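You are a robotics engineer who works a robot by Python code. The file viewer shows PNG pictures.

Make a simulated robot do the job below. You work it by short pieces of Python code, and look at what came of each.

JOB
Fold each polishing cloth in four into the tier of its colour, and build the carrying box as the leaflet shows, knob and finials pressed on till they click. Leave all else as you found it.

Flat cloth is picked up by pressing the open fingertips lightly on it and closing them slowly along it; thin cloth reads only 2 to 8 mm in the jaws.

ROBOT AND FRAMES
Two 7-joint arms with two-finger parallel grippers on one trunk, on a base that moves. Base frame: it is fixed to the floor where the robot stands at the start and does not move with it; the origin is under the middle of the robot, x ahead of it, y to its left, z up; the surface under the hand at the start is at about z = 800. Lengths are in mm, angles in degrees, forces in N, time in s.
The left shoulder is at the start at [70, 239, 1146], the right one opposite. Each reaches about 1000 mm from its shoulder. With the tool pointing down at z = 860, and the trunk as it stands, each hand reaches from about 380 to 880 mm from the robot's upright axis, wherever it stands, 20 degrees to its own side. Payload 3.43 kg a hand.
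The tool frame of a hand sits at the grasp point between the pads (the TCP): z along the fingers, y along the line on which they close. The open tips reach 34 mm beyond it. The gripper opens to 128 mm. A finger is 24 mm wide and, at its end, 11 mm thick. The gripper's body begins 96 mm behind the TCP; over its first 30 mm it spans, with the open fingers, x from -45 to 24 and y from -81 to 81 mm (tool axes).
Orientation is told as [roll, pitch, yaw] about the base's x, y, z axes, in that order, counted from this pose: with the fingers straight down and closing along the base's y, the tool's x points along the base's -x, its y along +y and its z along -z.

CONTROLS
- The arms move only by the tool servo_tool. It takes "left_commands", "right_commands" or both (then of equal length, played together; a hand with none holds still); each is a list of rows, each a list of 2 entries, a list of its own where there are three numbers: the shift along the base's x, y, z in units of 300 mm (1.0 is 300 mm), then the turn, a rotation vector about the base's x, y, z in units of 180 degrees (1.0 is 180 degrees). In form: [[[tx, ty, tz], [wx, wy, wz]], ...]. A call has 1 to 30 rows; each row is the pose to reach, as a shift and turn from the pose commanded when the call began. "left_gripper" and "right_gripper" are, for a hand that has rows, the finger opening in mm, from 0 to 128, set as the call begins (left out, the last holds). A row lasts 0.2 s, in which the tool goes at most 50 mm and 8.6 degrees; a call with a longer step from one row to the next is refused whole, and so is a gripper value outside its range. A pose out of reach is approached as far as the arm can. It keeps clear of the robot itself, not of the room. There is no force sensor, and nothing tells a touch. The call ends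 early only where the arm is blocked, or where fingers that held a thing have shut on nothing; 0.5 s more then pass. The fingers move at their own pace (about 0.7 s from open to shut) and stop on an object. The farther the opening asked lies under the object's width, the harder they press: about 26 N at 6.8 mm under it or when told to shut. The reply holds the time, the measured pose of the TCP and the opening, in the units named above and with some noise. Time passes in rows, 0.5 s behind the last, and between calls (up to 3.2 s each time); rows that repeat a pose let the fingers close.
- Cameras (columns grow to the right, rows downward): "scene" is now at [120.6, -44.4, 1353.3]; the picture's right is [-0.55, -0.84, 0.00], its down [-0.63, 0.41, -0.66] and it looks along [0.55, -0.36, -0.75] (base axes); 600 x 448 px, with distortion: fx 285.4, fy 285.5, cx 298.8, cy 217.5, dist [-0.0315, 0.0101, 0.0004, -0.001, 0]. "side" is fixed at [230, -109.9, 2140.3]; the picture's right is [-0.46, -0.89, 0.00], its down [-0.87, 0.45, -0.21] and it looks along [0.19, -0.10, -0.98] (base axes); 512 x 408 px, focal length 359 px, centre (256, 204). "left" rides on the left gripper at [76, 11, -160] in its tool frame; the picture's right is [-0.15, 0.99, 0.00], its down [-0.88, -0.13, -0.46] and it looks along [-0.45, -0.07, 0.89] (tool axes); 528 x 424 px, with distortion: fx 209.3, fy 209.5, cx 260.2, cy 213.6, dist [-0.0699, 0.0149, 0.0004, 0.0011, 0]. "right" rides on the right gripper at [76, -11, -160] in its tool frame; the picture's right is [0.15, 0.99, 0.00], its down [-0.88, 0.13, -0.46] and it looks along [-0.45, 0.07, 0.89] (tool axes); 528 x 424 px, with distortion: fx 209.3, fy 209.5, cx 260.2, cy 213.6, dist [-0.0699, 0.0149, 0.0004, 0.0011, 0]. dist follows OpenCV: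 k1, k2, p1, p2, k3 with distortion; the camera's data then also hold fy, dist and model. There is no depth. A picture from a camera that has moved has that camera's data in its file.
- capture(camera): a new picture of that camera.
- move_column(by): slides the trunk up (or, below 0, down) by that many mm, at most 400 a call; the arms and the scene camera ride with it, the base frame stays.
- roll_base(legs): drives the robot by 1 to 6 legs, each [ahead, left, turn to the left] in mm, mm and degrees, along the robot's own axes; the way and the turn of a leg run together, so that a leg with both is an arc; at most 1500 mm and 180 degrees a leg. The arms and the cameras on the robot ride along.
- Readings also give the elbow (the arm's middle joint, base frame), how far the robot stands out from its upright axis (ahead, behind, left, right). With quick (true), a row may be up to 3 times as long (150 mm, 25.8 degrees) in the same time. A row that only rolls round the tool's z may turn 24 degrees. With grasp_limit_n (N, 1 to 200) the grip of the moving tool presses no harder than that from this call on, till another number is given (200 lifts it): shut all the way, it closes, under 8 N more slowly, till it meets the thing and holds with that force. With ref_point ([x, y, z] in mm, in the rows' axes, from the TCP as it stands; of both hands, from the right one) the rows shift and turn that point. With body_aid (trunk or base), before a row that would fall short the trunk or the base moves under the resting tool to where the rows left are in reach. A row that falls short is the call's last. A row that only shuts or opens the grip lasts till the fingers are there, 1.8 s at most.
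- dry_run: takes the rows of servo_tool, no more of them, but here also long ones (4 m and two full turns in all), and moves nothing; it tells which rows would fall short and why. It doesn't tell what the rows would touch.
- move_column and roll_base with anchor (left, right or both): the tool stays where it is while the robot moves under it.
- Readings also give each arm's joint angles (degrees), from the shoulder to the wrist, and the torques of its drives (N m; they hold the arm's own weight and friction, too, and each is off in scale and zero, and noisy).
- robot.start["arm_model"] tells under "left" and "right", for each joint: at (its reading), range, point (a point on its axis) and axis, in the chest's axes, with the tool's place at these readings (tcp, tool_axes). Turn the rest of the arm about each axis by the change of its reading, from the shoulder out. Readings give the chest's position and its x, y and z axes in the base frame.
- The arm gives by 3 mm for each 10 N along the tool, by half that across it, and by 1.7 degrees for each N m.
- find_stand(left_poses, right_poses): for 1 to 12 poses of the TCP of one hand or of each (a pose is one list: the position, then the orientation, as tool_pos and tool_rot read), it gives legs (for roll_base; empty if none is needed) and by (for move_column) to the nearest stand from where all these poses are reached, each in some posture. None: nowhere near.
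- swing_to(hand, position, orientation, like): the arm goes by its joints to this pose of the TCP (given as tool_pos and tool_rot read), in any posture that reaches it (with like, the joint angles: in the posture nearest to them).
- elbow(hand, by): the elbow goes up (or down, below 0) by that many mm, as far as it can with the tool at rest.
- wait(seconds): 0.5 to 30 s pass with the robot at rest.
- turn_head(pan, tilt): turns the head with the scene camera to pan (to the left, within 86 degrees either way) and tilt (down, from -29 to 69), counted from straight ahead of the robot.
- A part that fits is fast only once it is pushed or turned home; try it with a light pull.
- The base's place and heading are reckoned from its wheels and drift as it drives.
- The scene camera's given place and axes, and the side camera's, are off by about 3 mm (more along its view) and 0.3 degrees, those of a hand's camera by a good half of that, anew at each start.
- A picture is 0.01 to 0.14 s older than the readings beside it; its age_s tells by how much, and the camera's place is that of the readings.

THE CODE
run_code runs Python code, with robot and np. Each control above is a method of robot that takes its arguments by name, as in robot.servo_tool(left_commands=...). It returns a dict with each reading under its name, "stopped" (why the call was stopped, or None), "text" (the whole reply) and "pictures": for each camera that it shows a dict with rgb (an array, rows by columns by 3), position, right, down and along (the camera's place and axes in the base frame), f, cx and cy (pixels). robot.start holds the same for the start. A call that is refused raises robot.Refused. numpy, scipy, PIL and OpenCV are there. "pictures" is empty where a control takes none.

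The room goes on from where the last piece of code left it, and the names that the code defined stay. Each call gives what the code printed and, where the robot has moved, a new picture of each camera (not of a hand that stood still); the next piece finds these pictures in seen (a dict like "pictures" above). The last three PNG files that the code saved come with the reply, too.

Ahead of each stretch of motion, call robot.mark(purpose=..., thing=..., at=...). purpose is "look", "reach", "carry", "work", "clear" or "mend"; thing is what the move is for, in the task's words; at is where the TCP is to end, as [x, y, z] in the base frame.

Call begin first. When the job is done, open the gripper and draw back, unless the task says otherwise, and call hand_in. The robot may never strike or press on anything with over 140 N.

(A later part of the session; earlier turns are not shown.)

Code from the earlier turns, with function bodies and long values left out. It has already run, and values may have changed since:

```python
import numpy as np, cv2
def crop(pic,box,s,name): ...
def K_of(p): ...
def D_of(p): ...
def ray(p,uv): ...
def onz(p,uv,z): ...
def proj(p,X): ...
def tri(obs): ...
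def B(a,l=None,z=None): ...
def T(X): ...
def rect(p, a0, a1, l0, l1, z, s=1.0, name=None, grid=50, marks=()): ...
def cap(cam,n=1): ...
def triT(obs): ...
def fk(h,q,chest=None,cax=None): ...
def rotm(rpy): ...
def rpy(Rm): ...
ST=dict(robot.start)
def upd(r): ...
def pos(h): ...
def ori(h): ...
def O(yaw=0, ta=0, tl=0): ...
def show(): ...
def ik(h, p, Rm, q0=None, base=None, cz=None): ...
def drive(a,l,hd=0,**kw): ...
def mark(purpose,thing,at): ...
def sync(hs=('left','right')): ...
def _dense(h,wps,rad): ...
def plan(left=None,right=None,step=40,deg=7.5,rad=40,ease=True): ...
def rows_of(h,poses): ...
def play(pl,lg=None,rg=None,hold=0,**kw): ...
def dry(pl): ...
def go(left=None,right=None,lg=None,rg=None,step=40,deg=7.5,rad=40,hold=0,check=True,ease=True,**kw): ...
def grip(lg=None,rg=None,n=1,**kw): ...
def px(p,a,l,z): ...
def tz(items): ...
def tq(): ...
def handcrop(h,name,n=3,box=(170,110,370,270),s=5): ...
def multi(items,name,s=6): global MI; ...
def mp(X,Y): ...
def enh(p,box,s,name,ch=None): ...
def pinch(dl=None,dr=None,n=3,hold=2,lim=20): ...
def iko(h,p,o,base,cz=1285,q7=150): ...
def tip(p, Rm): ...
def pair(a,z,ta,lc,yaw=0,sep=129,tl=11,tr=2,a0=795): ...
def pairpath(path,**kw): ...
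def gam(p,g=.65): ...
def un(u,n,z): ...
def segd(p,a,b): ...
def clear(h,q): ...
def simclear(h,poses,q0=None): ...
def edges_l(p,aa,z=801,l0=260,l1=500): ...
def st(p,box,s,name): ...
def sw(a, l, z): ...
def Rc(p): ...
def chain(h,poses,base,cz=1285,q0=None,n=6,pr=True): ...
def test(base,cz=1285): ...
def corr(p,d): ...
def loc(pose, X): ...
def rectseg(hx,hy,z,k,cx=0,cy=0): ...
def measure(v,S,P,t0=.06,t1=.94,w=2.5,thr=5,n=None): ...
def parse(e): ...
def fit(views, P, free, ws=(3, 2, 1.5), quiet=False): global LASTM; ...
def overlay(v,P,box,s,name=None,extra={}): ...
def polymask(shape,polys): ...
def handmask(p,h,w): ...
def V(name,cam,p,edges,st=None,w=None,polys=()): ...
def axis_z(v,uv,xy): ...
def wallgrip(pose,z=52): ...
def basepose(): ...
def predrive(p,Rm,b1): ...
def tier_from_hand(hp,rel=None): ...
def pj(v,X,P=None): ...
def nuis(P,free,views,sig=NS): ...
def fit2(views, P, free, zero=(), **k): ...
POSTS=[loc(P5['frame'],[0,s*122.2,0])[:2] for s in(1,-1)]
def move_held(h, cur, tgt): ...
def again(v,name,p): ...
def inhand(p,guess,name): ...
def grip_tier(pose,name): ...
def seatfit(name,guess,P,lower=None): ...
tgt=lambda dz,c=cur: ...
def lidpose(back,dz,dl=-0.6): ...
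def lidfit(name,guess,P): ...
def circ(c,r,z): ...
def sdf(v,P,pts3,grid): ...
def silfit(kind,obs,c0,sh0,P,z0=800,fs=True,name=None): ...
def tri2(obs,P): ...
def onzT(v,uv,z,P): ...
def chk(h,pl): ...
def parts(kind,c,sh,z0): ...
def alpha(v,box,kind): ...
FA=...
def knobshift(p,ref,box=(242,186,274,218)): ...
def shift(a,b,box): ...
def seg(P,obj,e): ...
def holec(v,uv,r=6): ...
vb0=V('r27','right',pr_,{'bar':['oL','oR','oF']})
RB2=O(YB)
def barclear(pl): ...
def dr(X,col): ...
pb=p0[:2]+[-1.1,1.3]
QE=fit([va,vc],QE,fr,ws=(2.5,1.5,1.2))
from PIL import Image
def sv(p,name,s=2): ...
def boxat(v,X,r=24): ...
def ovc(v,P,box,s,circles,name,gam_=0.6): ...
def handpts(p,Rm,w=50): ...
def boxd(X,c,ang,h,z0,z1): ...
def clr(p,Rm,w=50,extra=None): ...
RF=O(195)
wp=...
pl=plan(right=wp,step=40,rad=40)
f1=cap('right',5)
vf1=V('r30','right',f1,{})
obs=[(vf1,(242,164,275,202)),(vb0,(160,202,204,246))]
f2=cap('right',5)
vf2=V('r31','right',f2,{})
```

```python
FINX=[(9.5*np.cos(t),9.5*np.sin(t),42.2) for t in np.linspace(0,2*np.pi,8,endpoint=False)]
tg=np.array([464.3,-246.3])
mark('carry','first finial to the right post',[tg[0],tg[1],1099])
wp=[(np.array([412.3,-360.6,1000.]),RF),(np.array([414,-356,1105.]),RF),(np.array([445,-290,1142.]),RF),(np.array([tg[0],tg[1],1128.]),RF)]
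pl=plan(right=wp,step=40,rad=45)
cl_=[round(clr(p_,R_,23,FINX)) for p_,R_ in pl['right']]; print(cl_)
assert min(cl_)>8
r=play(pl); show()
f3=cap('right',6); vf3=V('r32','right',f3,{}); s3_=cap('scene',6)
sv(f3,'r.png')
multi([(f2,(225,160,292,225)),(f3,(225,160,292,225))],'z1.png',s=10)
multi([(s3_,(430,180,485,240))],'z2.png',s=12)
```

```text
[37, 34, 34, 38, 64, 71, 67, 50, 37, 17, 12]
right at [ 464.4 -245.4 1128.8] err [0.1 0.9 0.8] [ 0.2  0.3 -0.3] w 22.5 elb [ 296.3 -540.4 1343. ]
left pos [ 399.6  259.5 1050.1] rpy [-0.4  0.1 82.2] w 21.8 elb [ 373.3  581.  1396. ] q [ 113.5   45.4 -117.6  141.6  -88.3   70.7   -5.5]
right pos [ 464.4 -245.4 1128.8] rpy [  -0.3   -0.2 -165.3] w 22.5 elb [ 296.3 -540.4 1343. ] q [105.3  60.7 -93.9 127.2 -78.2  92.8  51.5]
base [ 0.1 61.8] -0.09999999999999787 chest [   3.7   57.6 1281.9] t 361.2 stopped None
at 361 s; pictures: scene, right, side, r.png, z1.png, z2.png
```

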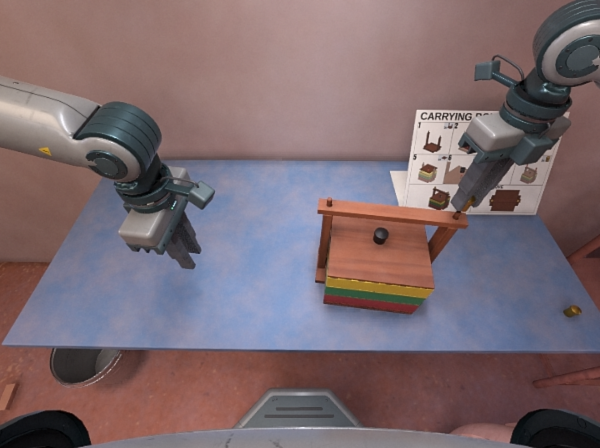

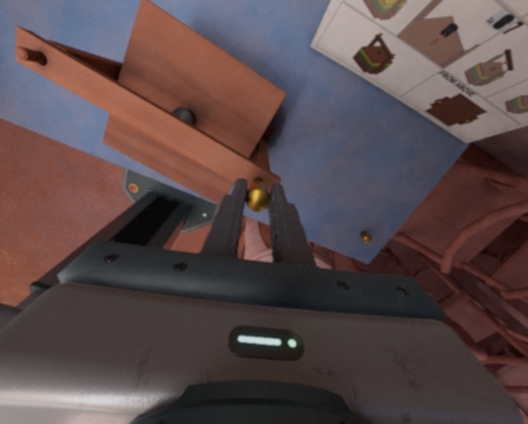

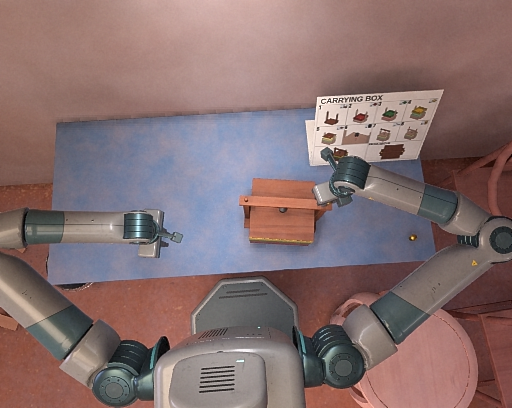

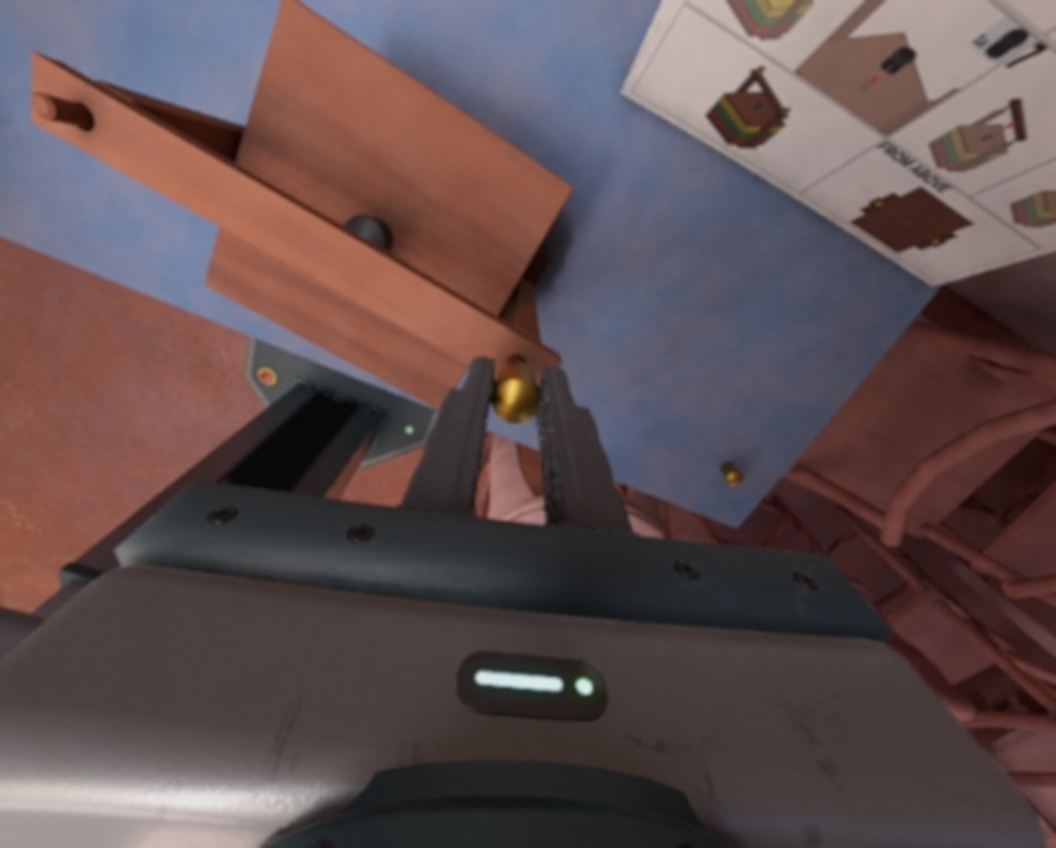

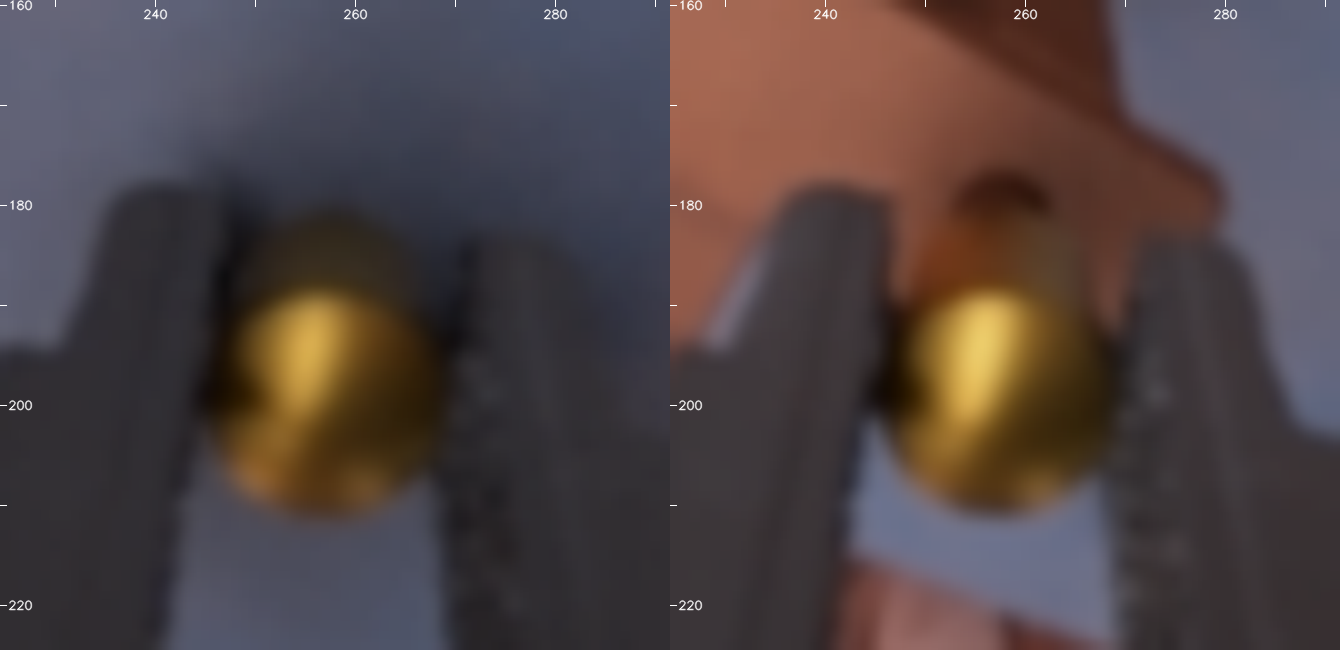

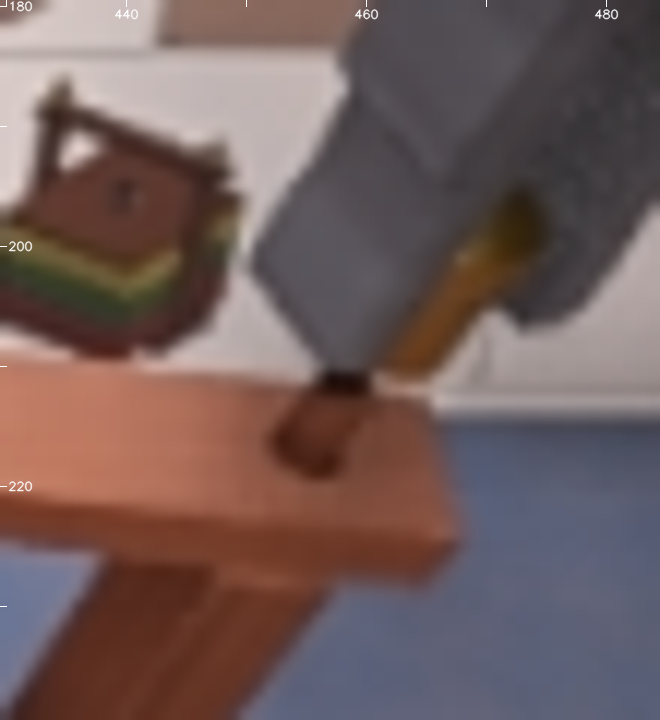

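```python
T3=pos('right'); 
def tcpaxis(p,Rm,d): return p+Rm@np.array([0,0,d])
cb=tcpaxis(T3,ori('right'),42.2); ch_=tcpaxis(T3,ori('right'),42.2-23.3)
print(cb,ch_)
i1=ovc(vf3,QE,(236,166,280,216),16,[(POSTS[1],5.75,1056.3,(0,255,255)),(cb,9.5,cb[2],(0,255,0)),(ch_,11.6,ch_[2],(255,255,0))],None,0.6)
i2=ovc(vf3,QE,(10,30,54,80),16,[(POSTS[0],5.75,1056.3,(0,255,255)),(POSTS[0],3.6,1073.5,(0,255,0))],None,0.6)
Image.fromarray(np.hstack([i1,i2])).save('z1.png')
vq3=V('r32','right',f3,{'bar':[('oL',0.05,0.9),('oR',0.2,0.9)],'lid':['oF','oR']})
overlay(vq3,QE,(0,0,300,220),4,'z2.png')
```

```text
[ 464.2 -245.3 1086.6] [ 464.4 -245.4 1109.9]
at 361 s; pictures: z1.png, z2.png
```

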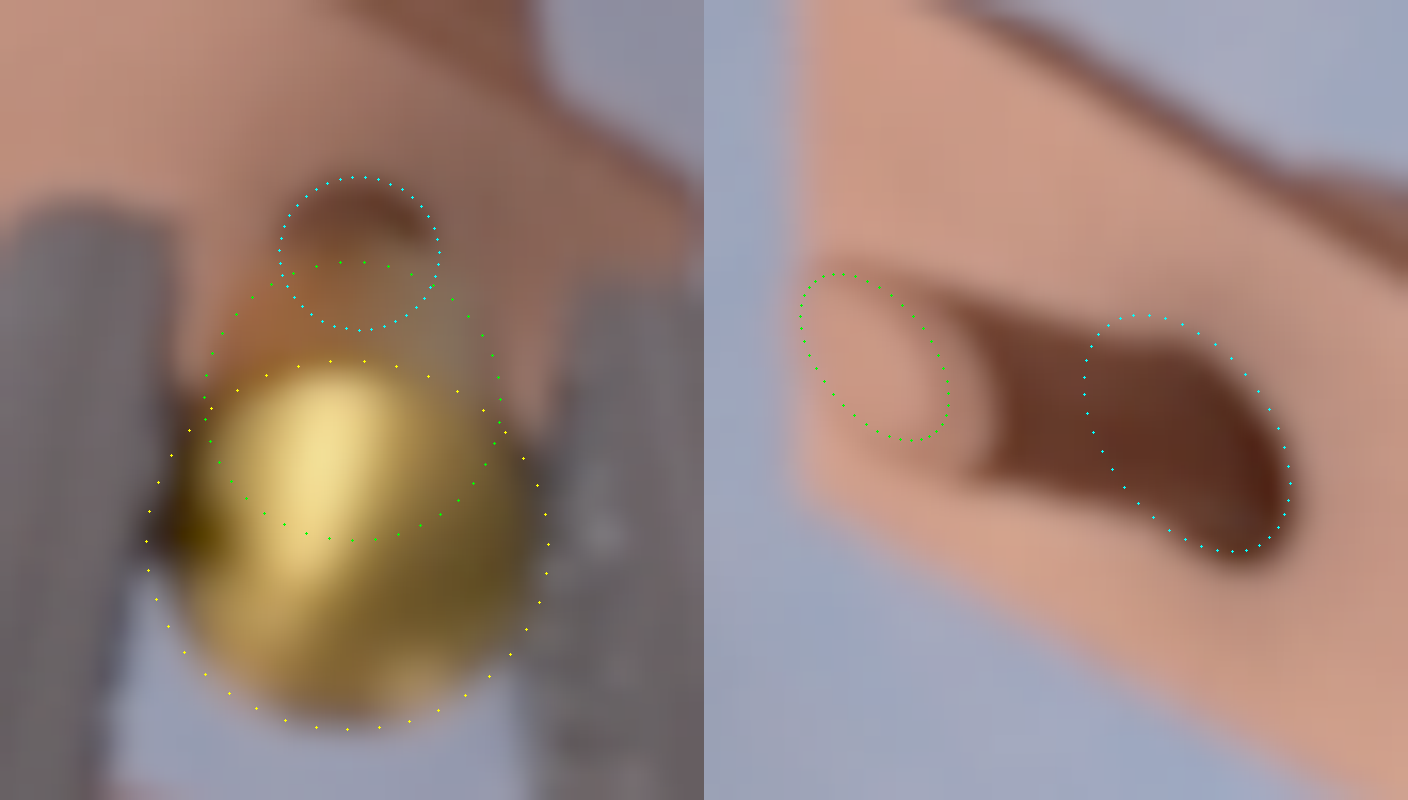

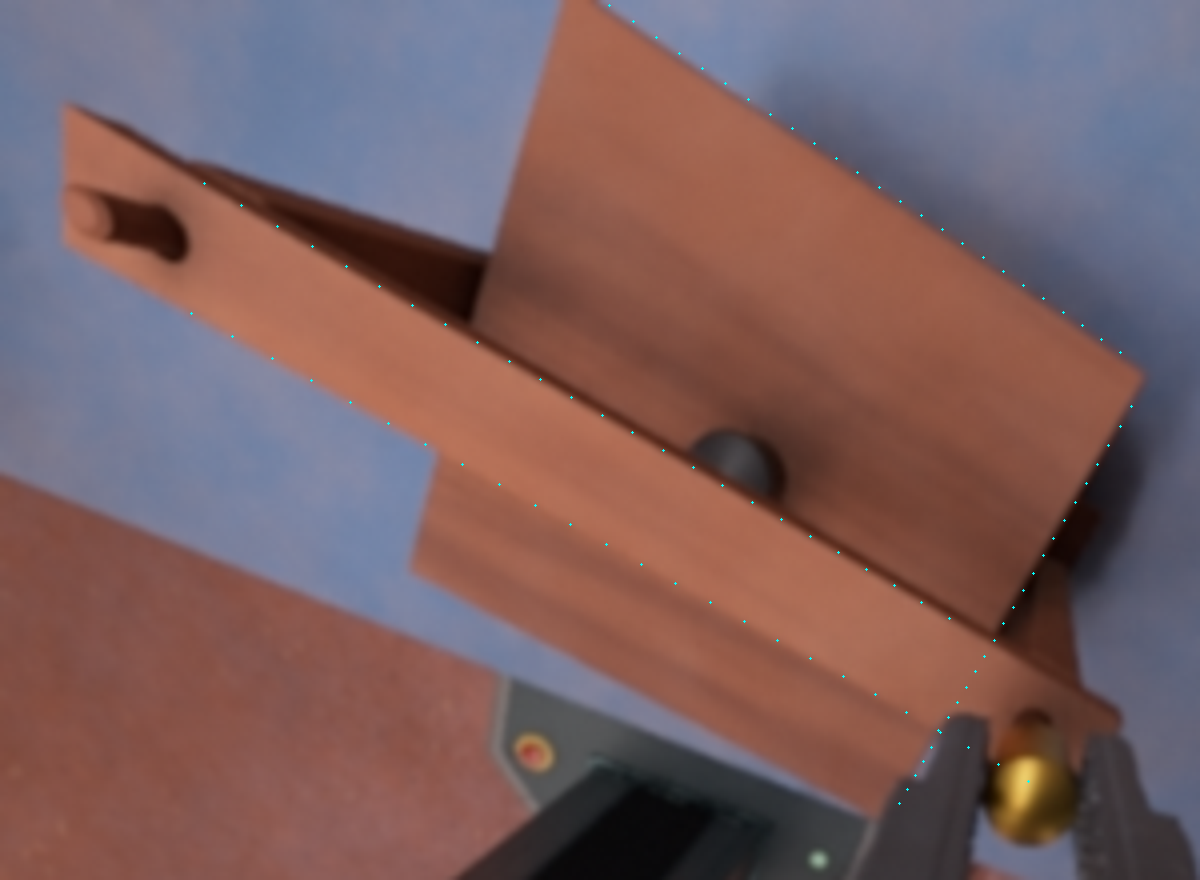

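```python
cf=np.array([412.1,-359.7])
i1=ovc(vf2,QE,(236,166,280,216),16,[(cf,9.5,800,(0,255,0)),(cf,11.6,823.3,(255,255,0))],None,0.5)
i0=ovc(vf1,QE,(236,156,280,206),16,[(cf,9.5,800,(0,255,0)),(cf,11.6,823.3,(255,255,0))],None,0.5)
Image.fromarray(np.hstack([i0,i1])).save('z1.png')
# where does the rim's far point lie, by colour profile along the centre column
for p_,nm in ((f1,'f1'),(f2,'f2'),(f3,'f3')):
    a=p_['rgb'][168:214,256:259].mean(1)
    print(nm); print(' '.join('%d:%d,%d,%d'%(168+i,*a[i]) for i in range(0,len(a))))
for v_,c_,z_ in ((vf1,cf,800),(vf2,cf,800),(vf3,cb,cb[2])):
    t=np.linspace(0,2*np.pi,200); 
    U=pj(v_,np.c_[c_[0]+9.5*np.cos(t),c_[1]+9.5*np.sin(t),np.full(200,z_)],QE)
    U2=pj(v_,np.vstack([np.c_[c_[0]+11.6*np.cos(e)*np.cos(t),c_[1]+11.6*np.cos(e)*np.sin(t),np.full(200,z_+23.3+7.7*np.sin(e))] for e in np.linspace(-1.4,1.4,15)]),QE)
    print('rim top',U[:,1].min().round(1),'head',U2[:,1].min().round(1),U2[:,1].max().round(1))
```

```text
f1
168:69,70,85 169:67,67,78 170:60,57,63 171:53,48,47 172:54,46,39 173:57,47,37 174:61,49,32 175:79,59,32 176:117,88,43 177:155,118,56 178:180,139,62 179:196,153,69 180:206,162,74 181:209,166,76 182:208,166,77 183:205,164,76 184:199,159,72 185:187,147,65 186:167,127,53 187:143,104,38 188:121,85,27 189:105,71,22 190:94,62,18 191:90,59,18 192:88,57,19 193:85,56,23 194:82,57,35 195:85,67,61 196:92,84,91 197:92,89,104 198:89,89,107 199:87,88,106 200:87,88,106 201:85,87,106 202:86,88,107 203:87,89,108 204:87,89,109 205:87,89,109 206:87,89,109 207:86,89,110 208:85,89,110 209:85,90,111 210:85,91,112 211:85,91,113 212:85,91,113 213:86,92,115
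f2
168:71,74,90 169:70,72,88 170:68,70,86 171:67,69,85 172:66,68,84 173:65,67,82 174:62,64,79 175:60,62,77 176:57,59,74 177:55,57,71 178:53,55,68 179:52,52,63 180:48,46,52 181:44,40,39 182:44,37,30 183:48,39,28 184:50,41,28 185:53,43,30 186:56,45,31 187:60,47,28 188:72,55,25 189:108,83,38 190:150,116,55 191:177,138,63 192:189,148,65 193:195,152,67 194:194,152,66 195:188,147,63 196:179,139,59 197:168,129,54 198:155,118,48 199:140,105,41 200:122,89,33 201:105,74,25 202:92,63,20 203:82,55,16 204:78,51,15 205:77,49,15 206:78,50,16 207:81,51,18 208:84,54,20 209:83,54,24 210:79,54,33 211:78,60,52 212:79,70,75 213:77,74,85
f3
168:119,72,56 169:120,72,56 170:119,70,55 171:116,69,54 172:114,67,53 173:111,66,51 174:109,64,49 175:104,61,47 176:92,53,40 177:73,38,27 178:59,28,17 179:59,28,17 180:64,31,17 181:72,37,18 182:81,43,20 183:88,47,23 184:93,50,24 185:96,53,26 186:98,55,26 187:99,56,24 188:110,67,24 189:148,107,47 190:193,153,75 191:216,176,88 192:222,185,92 193:223,187,93 194:220,186,92 195:215,180,88 196:208,172,83 197:199,162,75 198:186,149,66 199:172,134,57 200:155,118,48 201:135,100,37 202:116,83,28 203:101,70,21 204:91,61,18 205:85,57,18 206:83,55,17 207:83,55,18 208:84,55,20 209:81,54,26 210:79,57,43 211:89,78,81 212:106,105,122 213:110,113,138
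rim top 171.1 head 175.0 195.8
rim top 182.1 head 188.0 212.0
rim top 181.9 head 187.7 211.7
at 361 s; pictures: z1.png
```

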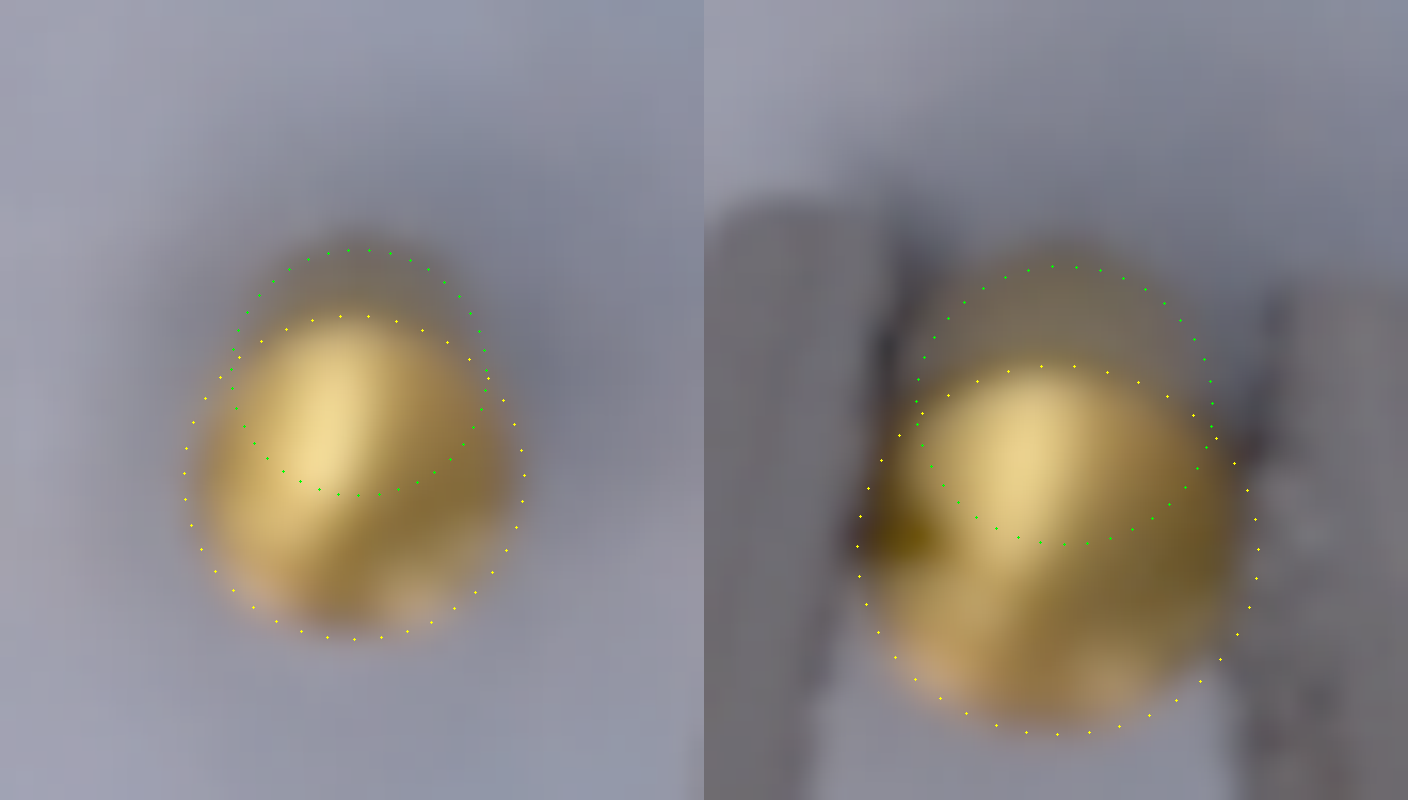

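```python
tg=np.array([463.3,-246.4])
mark('work','press the first finial onto the right dowel',[tg[0],tg[1],1099])
r=go(right=[(np.array([tg[0],tg[1],1120.]),RF),(np.array([tg[0],tg[1],1110.5]),RF)],step=4.5)
tq()
f4=cap('right',4)
multi([(f3,(225,160,292,225)),(f4,(225,160,292,225))],'z1.png',s=10)
```

```text
right at [ 463.4 -245.1 1111. ] err [0.1 1.3 0.5] [ 0.3  0.3 -0.3] w 22.5 elb [ 296.7 -541.3 1334. ]
tq L [20.64, -4.64, 7.3, -0.26, 0.04, -0.05, -0.16] R [14.42, -2.54, 9.01, -2.06, -0.16, 0.29, 0.08]
at 363 s; pictures: scene, right, side, z1.png
```

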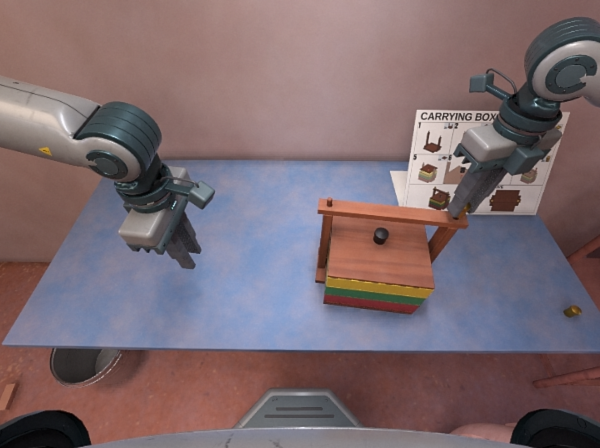

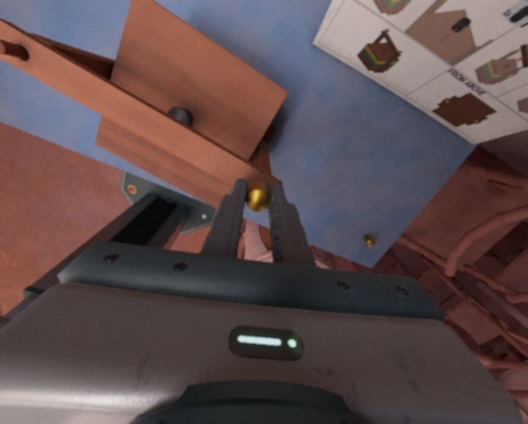

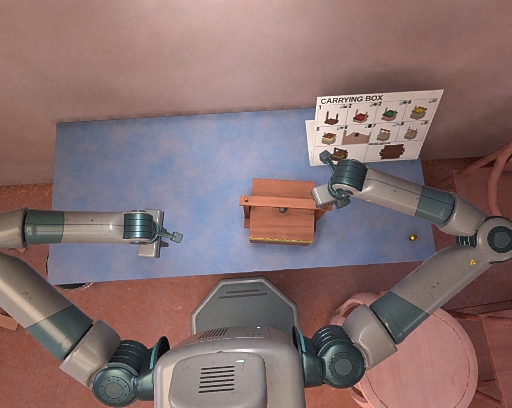

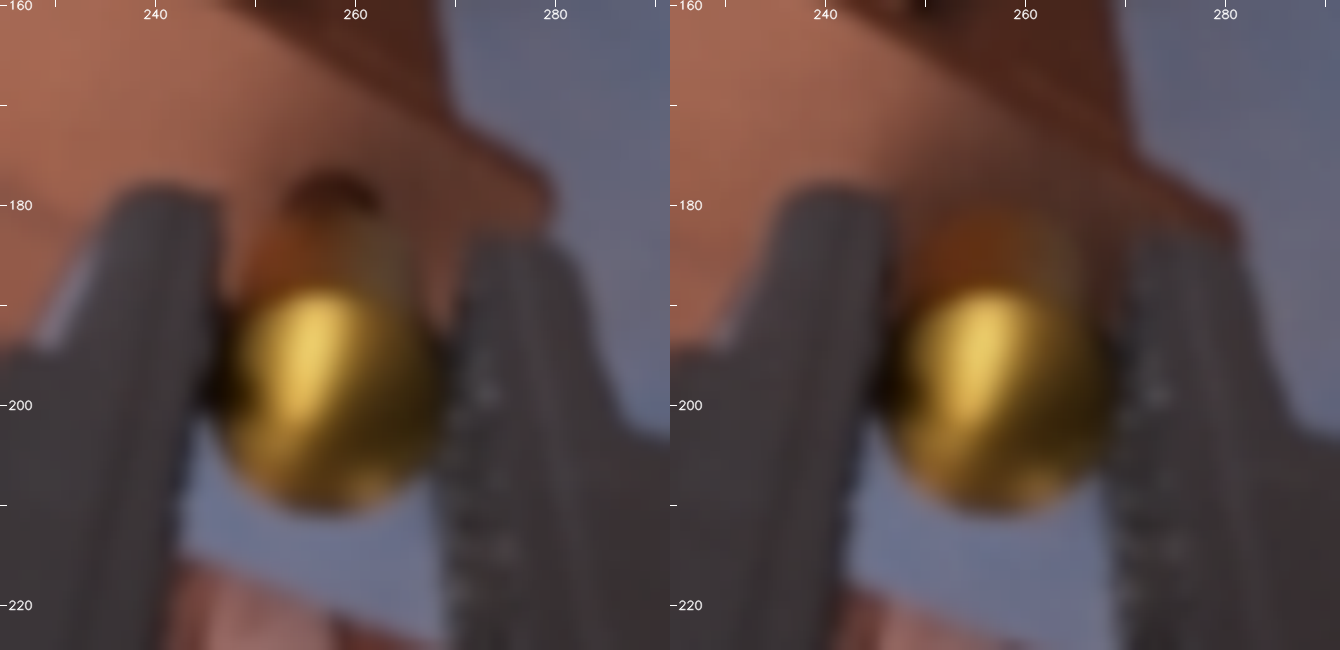

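```python
r=go(right=[(np.array([tg[0],tg[1],1096.]),RF)],step=4)
tq()
f5=cap('right',4); s5_=cap('scene',6)
multi([(f4,(225,160,292,225)),(f5,(225,160,292,225))],'z1.png',s=10)
multi([(s5_,(430,190,485,240))],'z2.png',s=12)
```

```text
right at [ 462.9 -245.  1101.2] err [-0.4  1.4  5.2] [ 0.2 -0.  -0.3] w 22.5 elb [ 296.2 -542.6 1329. ]
tq L [20.14, -5.08, 6.98, -0.54, 0.0, -0.12, -0.2] R [9.72, -3.1, 5.0, 0.19, 0.41, 0.12, 0.05]
at 364 s; pictures: scene, right, side, z1.png, z2.png
```

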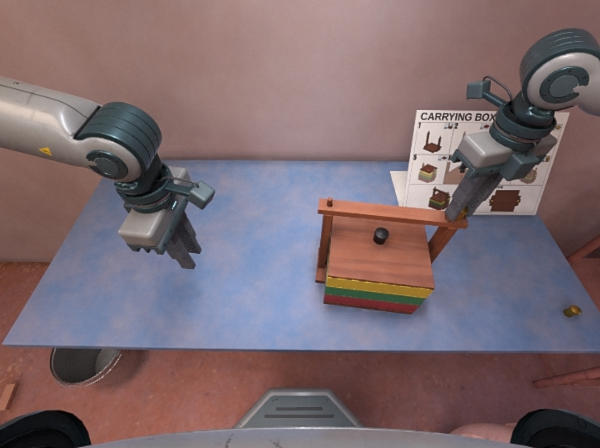

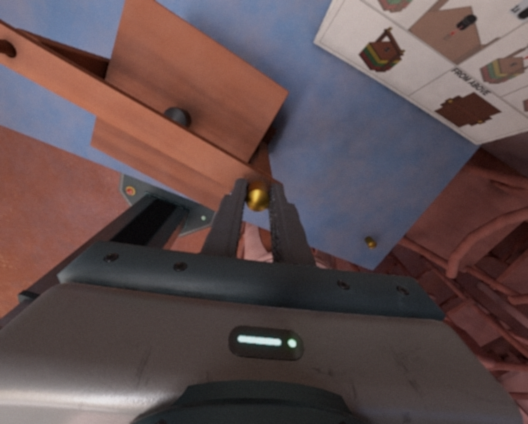

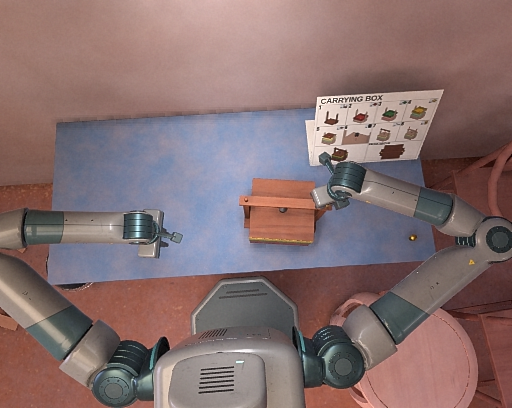

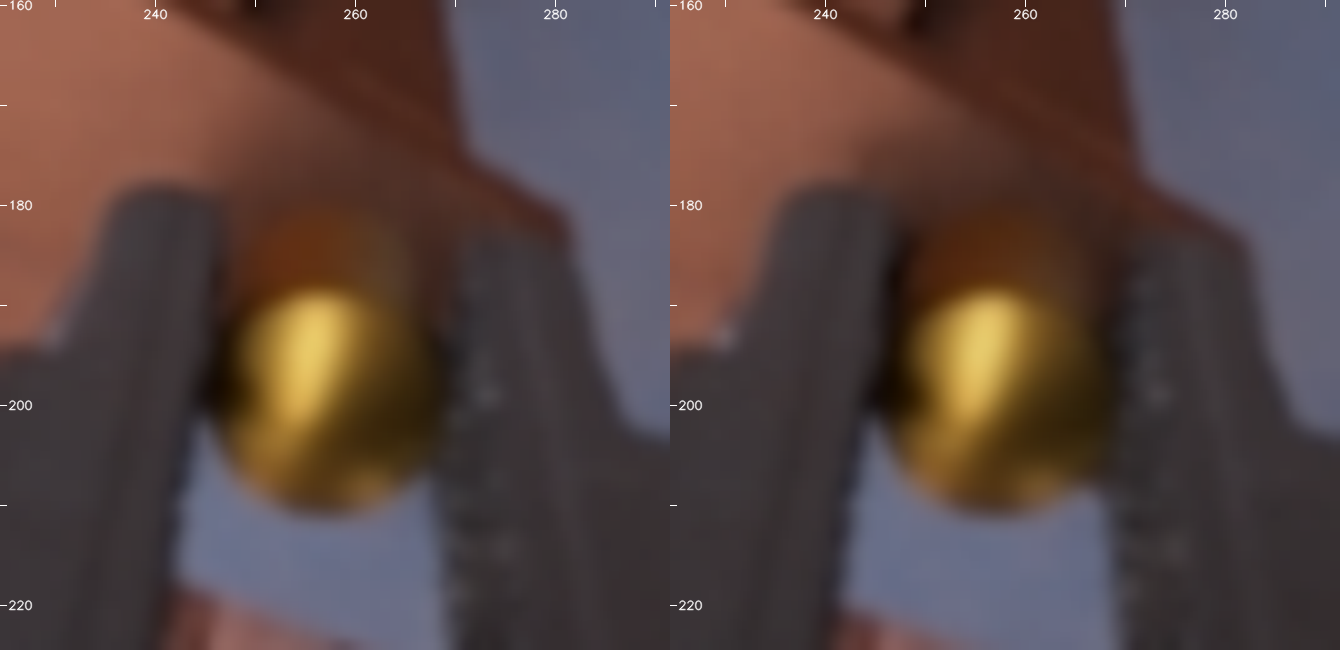

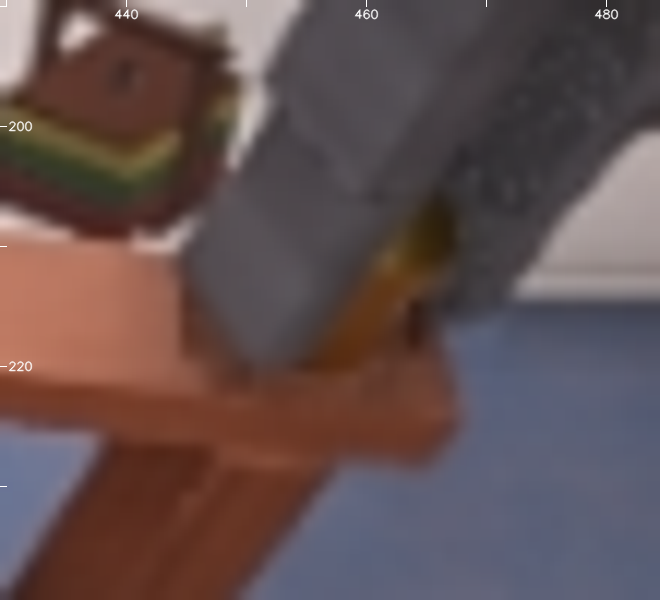

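```python
r=go(right=[(np.array([tg[0],tg[1],1091.]),RF)],step=2.5)
tq()
f6=cap('right',4); s6_=cap('scene',6)
multi([(f5,(225,160,292,225)),(f6,(225,160,292,225))],'z1.png',s=10)
multi([(s5_,(430,190,485,240)),(s6_,(430,190,485,240))],'z2.png',s=12)
try: print(shift(f5,f6,(248,186,268,212)))
except Exception as e: print(e)
```

```text
right at [ 463.1 -244.7 1099. ] err [-0.2  1.7  8. ] [ 0.3 -0.  -0.2] w 22.5 elb [ 296.2 -542.6 1327. ]
tq L [20.79, -4.81, 7.47, -0.28, 0.11, -0.03, -0.16] R [7.14, -2.46, 2.21, -0.96, 0.05, 0.15, 0.02]
[-0.02, 0.5]
at 365 s; pictures: scene, side, z1.png, z2.png
```

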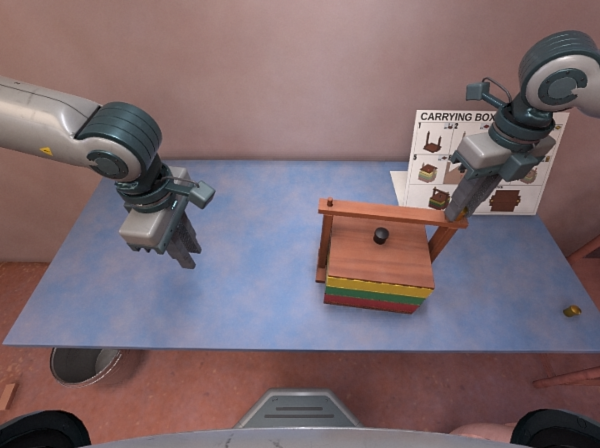

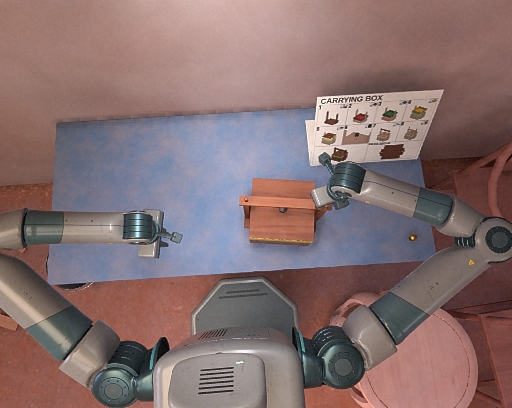

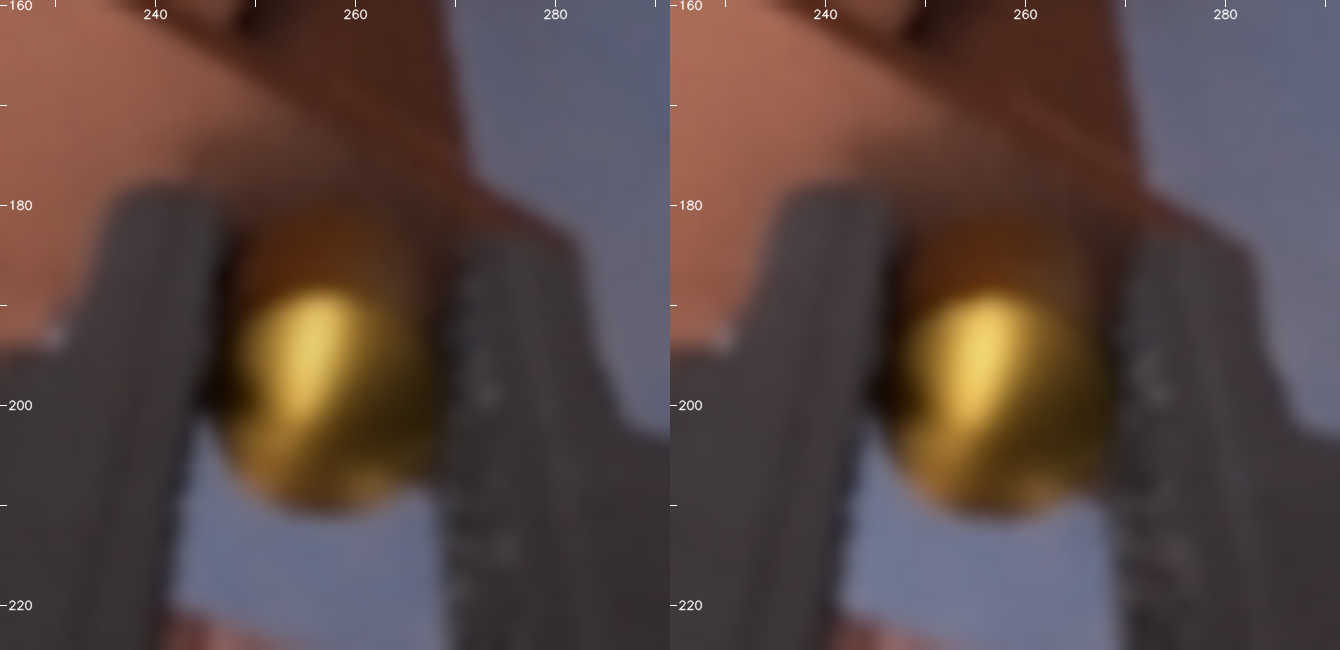

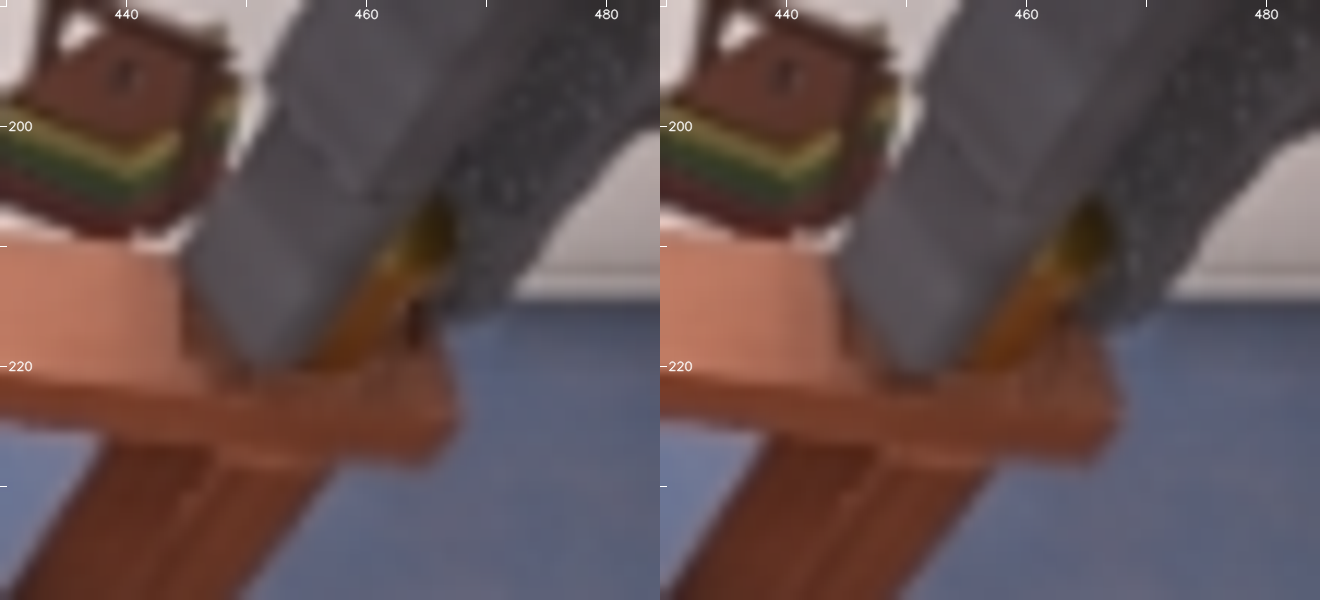

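```python
mark('work','light pull on the first finial',[tg[0],tg[1],1101.5])
r=go(right=[(np.array([tg[0],tg[1],1101.5]),RF)],step=4)
tq()
f7=cap('right',4); s7_=cap('scene',6)
multi([(f6,(225,160,292,225)),(f7,(225,160,292,225))],'z1.png',s=10)
multi([(s6_,(430,190,485,240)),(s7_,(430,190,485,240))],'z2.png',s=12)
print('head',shift(f6,f7,(248,186,268,212)),'left dowel',shift(f6,f7,(2,36,30,64)),'knob',shift(f6,f7,(160,100,196,134)),'leaflet',shift(f6,f7,(355,30,400,80)), 'table finial',shift(f6,f7,(358,230,384,256)))
print('5->6 left dowel',shift(f5,f6,(2,36,30,64)),'knob',shift(f5,f6,(160,100,196,134)),'leaflet',shift(f5,f6,(355,30,400,80)))
```

```text
right at [ 463.3 -244.8 1099. ] err [-0.   1.6 -2.5] [ 0.3  0.2 -0.2] w 22.5 elb [ 297.1 -542.2 1327. ]
tq L [21.12, -3.93, 7.56, -0.13, 0.09, -0.03, -0.11] R [16.51, -1.89, 10.28, -1.51, 0.51, 0.69, 0.05]
head [-0.01, 0.04] left dowel [0.01, 0.01] knob [-0.1, -0.17] leaflet [0.69, -0.88] table finial [0.17, -0.47]
5->6 left dowel [0.01, 0.01] knob [-0.36, 0.51] leaflet [0.85, 0.36]
at 366 s; pictures: scene, side, z1.png, z2.png
```

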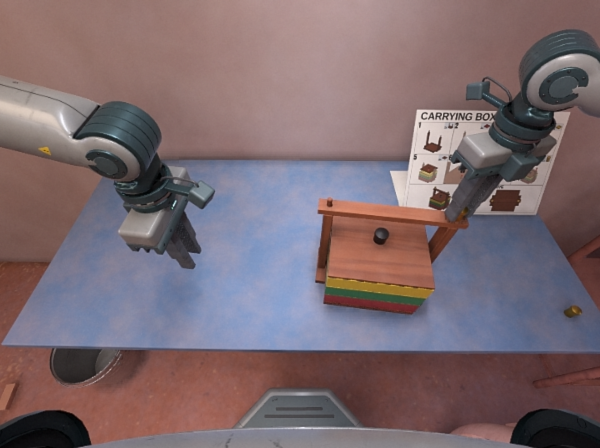

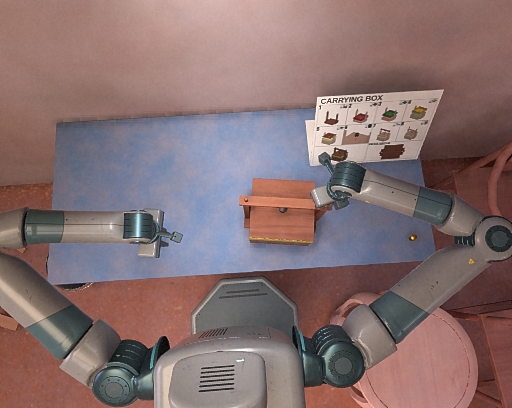

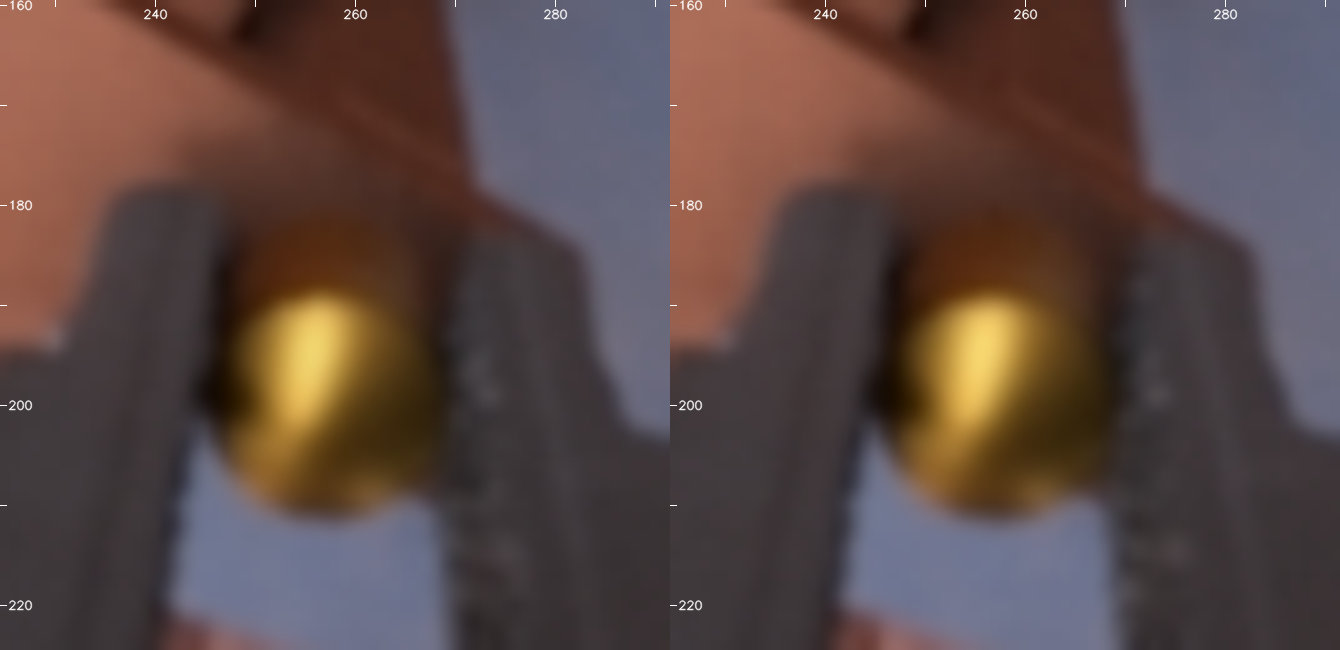

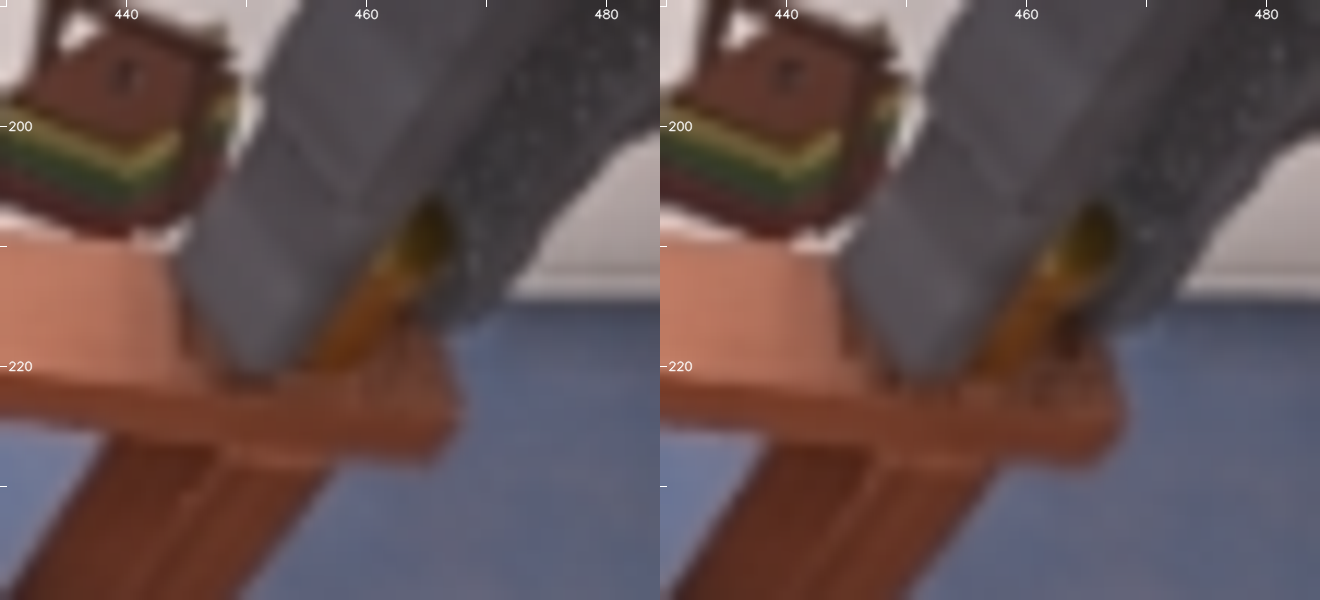

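```python
mark('work','press the first finial fully home',[464.2,-246.4,1123])
r=go(right=[(np.array([tg[0],tg[1],1099.]),RF),(np.array([tg[0],tg[1],1103.]),RF),(np.array([464.2,-246.4,1132.]),RF)],rg=36,step=12)
f8=cap('right',4); s8_=cap('scene',6)
multi([(f8,(225,155,292,220))],'z1.png',s=10)
multi([(s8_,(430,190,485,240))],'z2.png',s=12)
```

```text
right at [ 463.1 -245.5 1132.1] err [-1.1  0.9  0.1] [ 0.3  0.3 -0.2] w 35.5 elb [ 295.4 -540.8 1344. ]
at 367 s; pictures: scene, right, side, z1.png, z2.png
```

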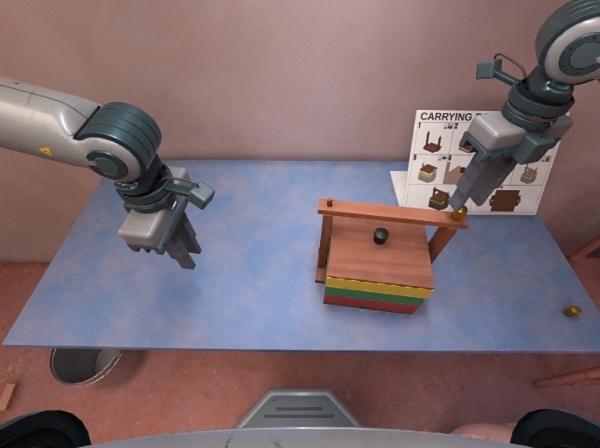

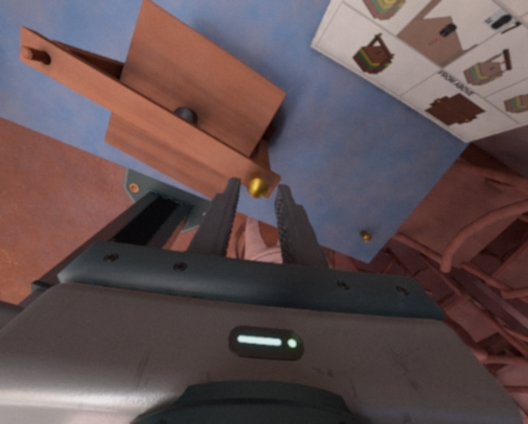

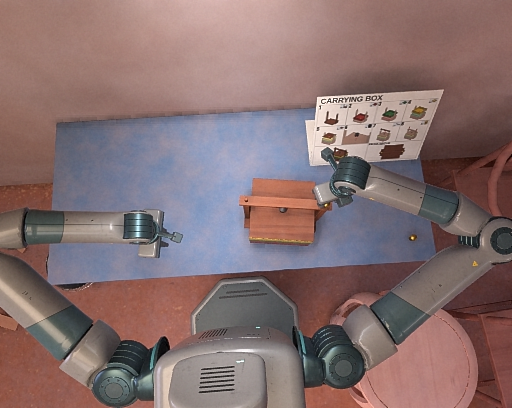

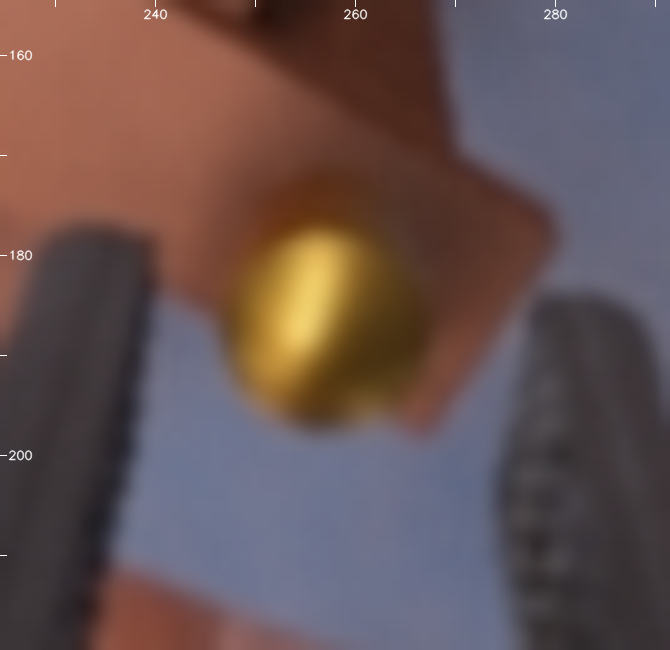

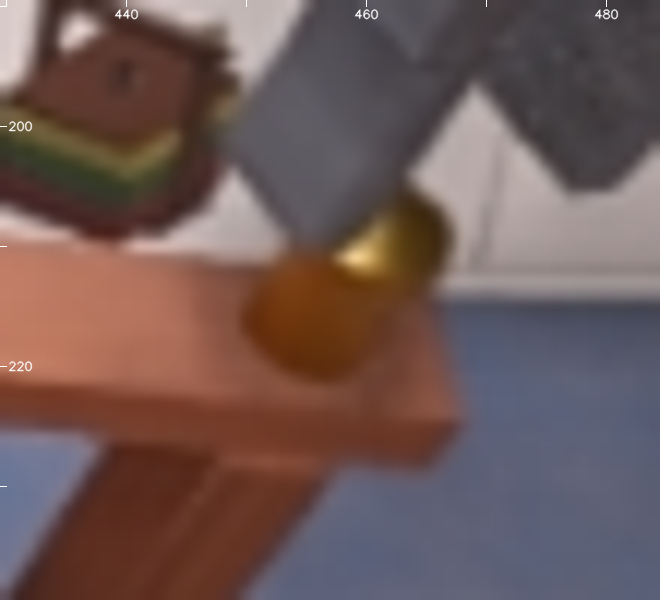

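```python
tp=np.array([464.6,-246.3])
r=go(right=[(np.array([tp[0],tp[1],1131.]),RF),(np.array([tp[0],tp[1],1119.5]),RF)],rg=0,step=2.8)
z1=pos('right')[2]; g1=cap('right',4)
print(z1)
if abs(z1-1124)<3.6 and ST['right_gripper_width']<3:
    r=go(right=[(np.array([tp[0],tp[1],z1-17.]),RF)],step=4)
    z2=pos('right')[2]; g2=cap('right',4); print(z2); tq()
    print('knob',shift(g1,g2,(165,100,200,134)),'bar end',shift(g1,g2,(262,165,284,182)))
s9_=cap('scene',6)
multi([(s8_,(430,190,485,240)),(s9_,(430,190,485,240))],'z2.png',s=12)
```

```text
right at [ 463.9 -245.9 1123.9] err [-0.7  0.4  4.4] [ 0.3  0.2 -0.2] w 0.0 elb [ 295.8 -541.7 1340. ]
1123.9
right at [ 463.6 -245.8 1123.8] err [-1.   0.5 16.9] [ 0.1 -0.3 -0.2] w 0.0 elb [ 296.7 -541.3 1339. ]
1123.8
tq L [20.4, -4.91, 7.3, -0.64, 0.11, -0.07, -0.2] R [0.84, -5.18, -3.03, 0.08, -0.4, -1.21, 0.14]
knob [-0.42, 0.22] bar end [-0.28, 0.18]
at 370 s; pictures: scene, right, side, z2.png
```

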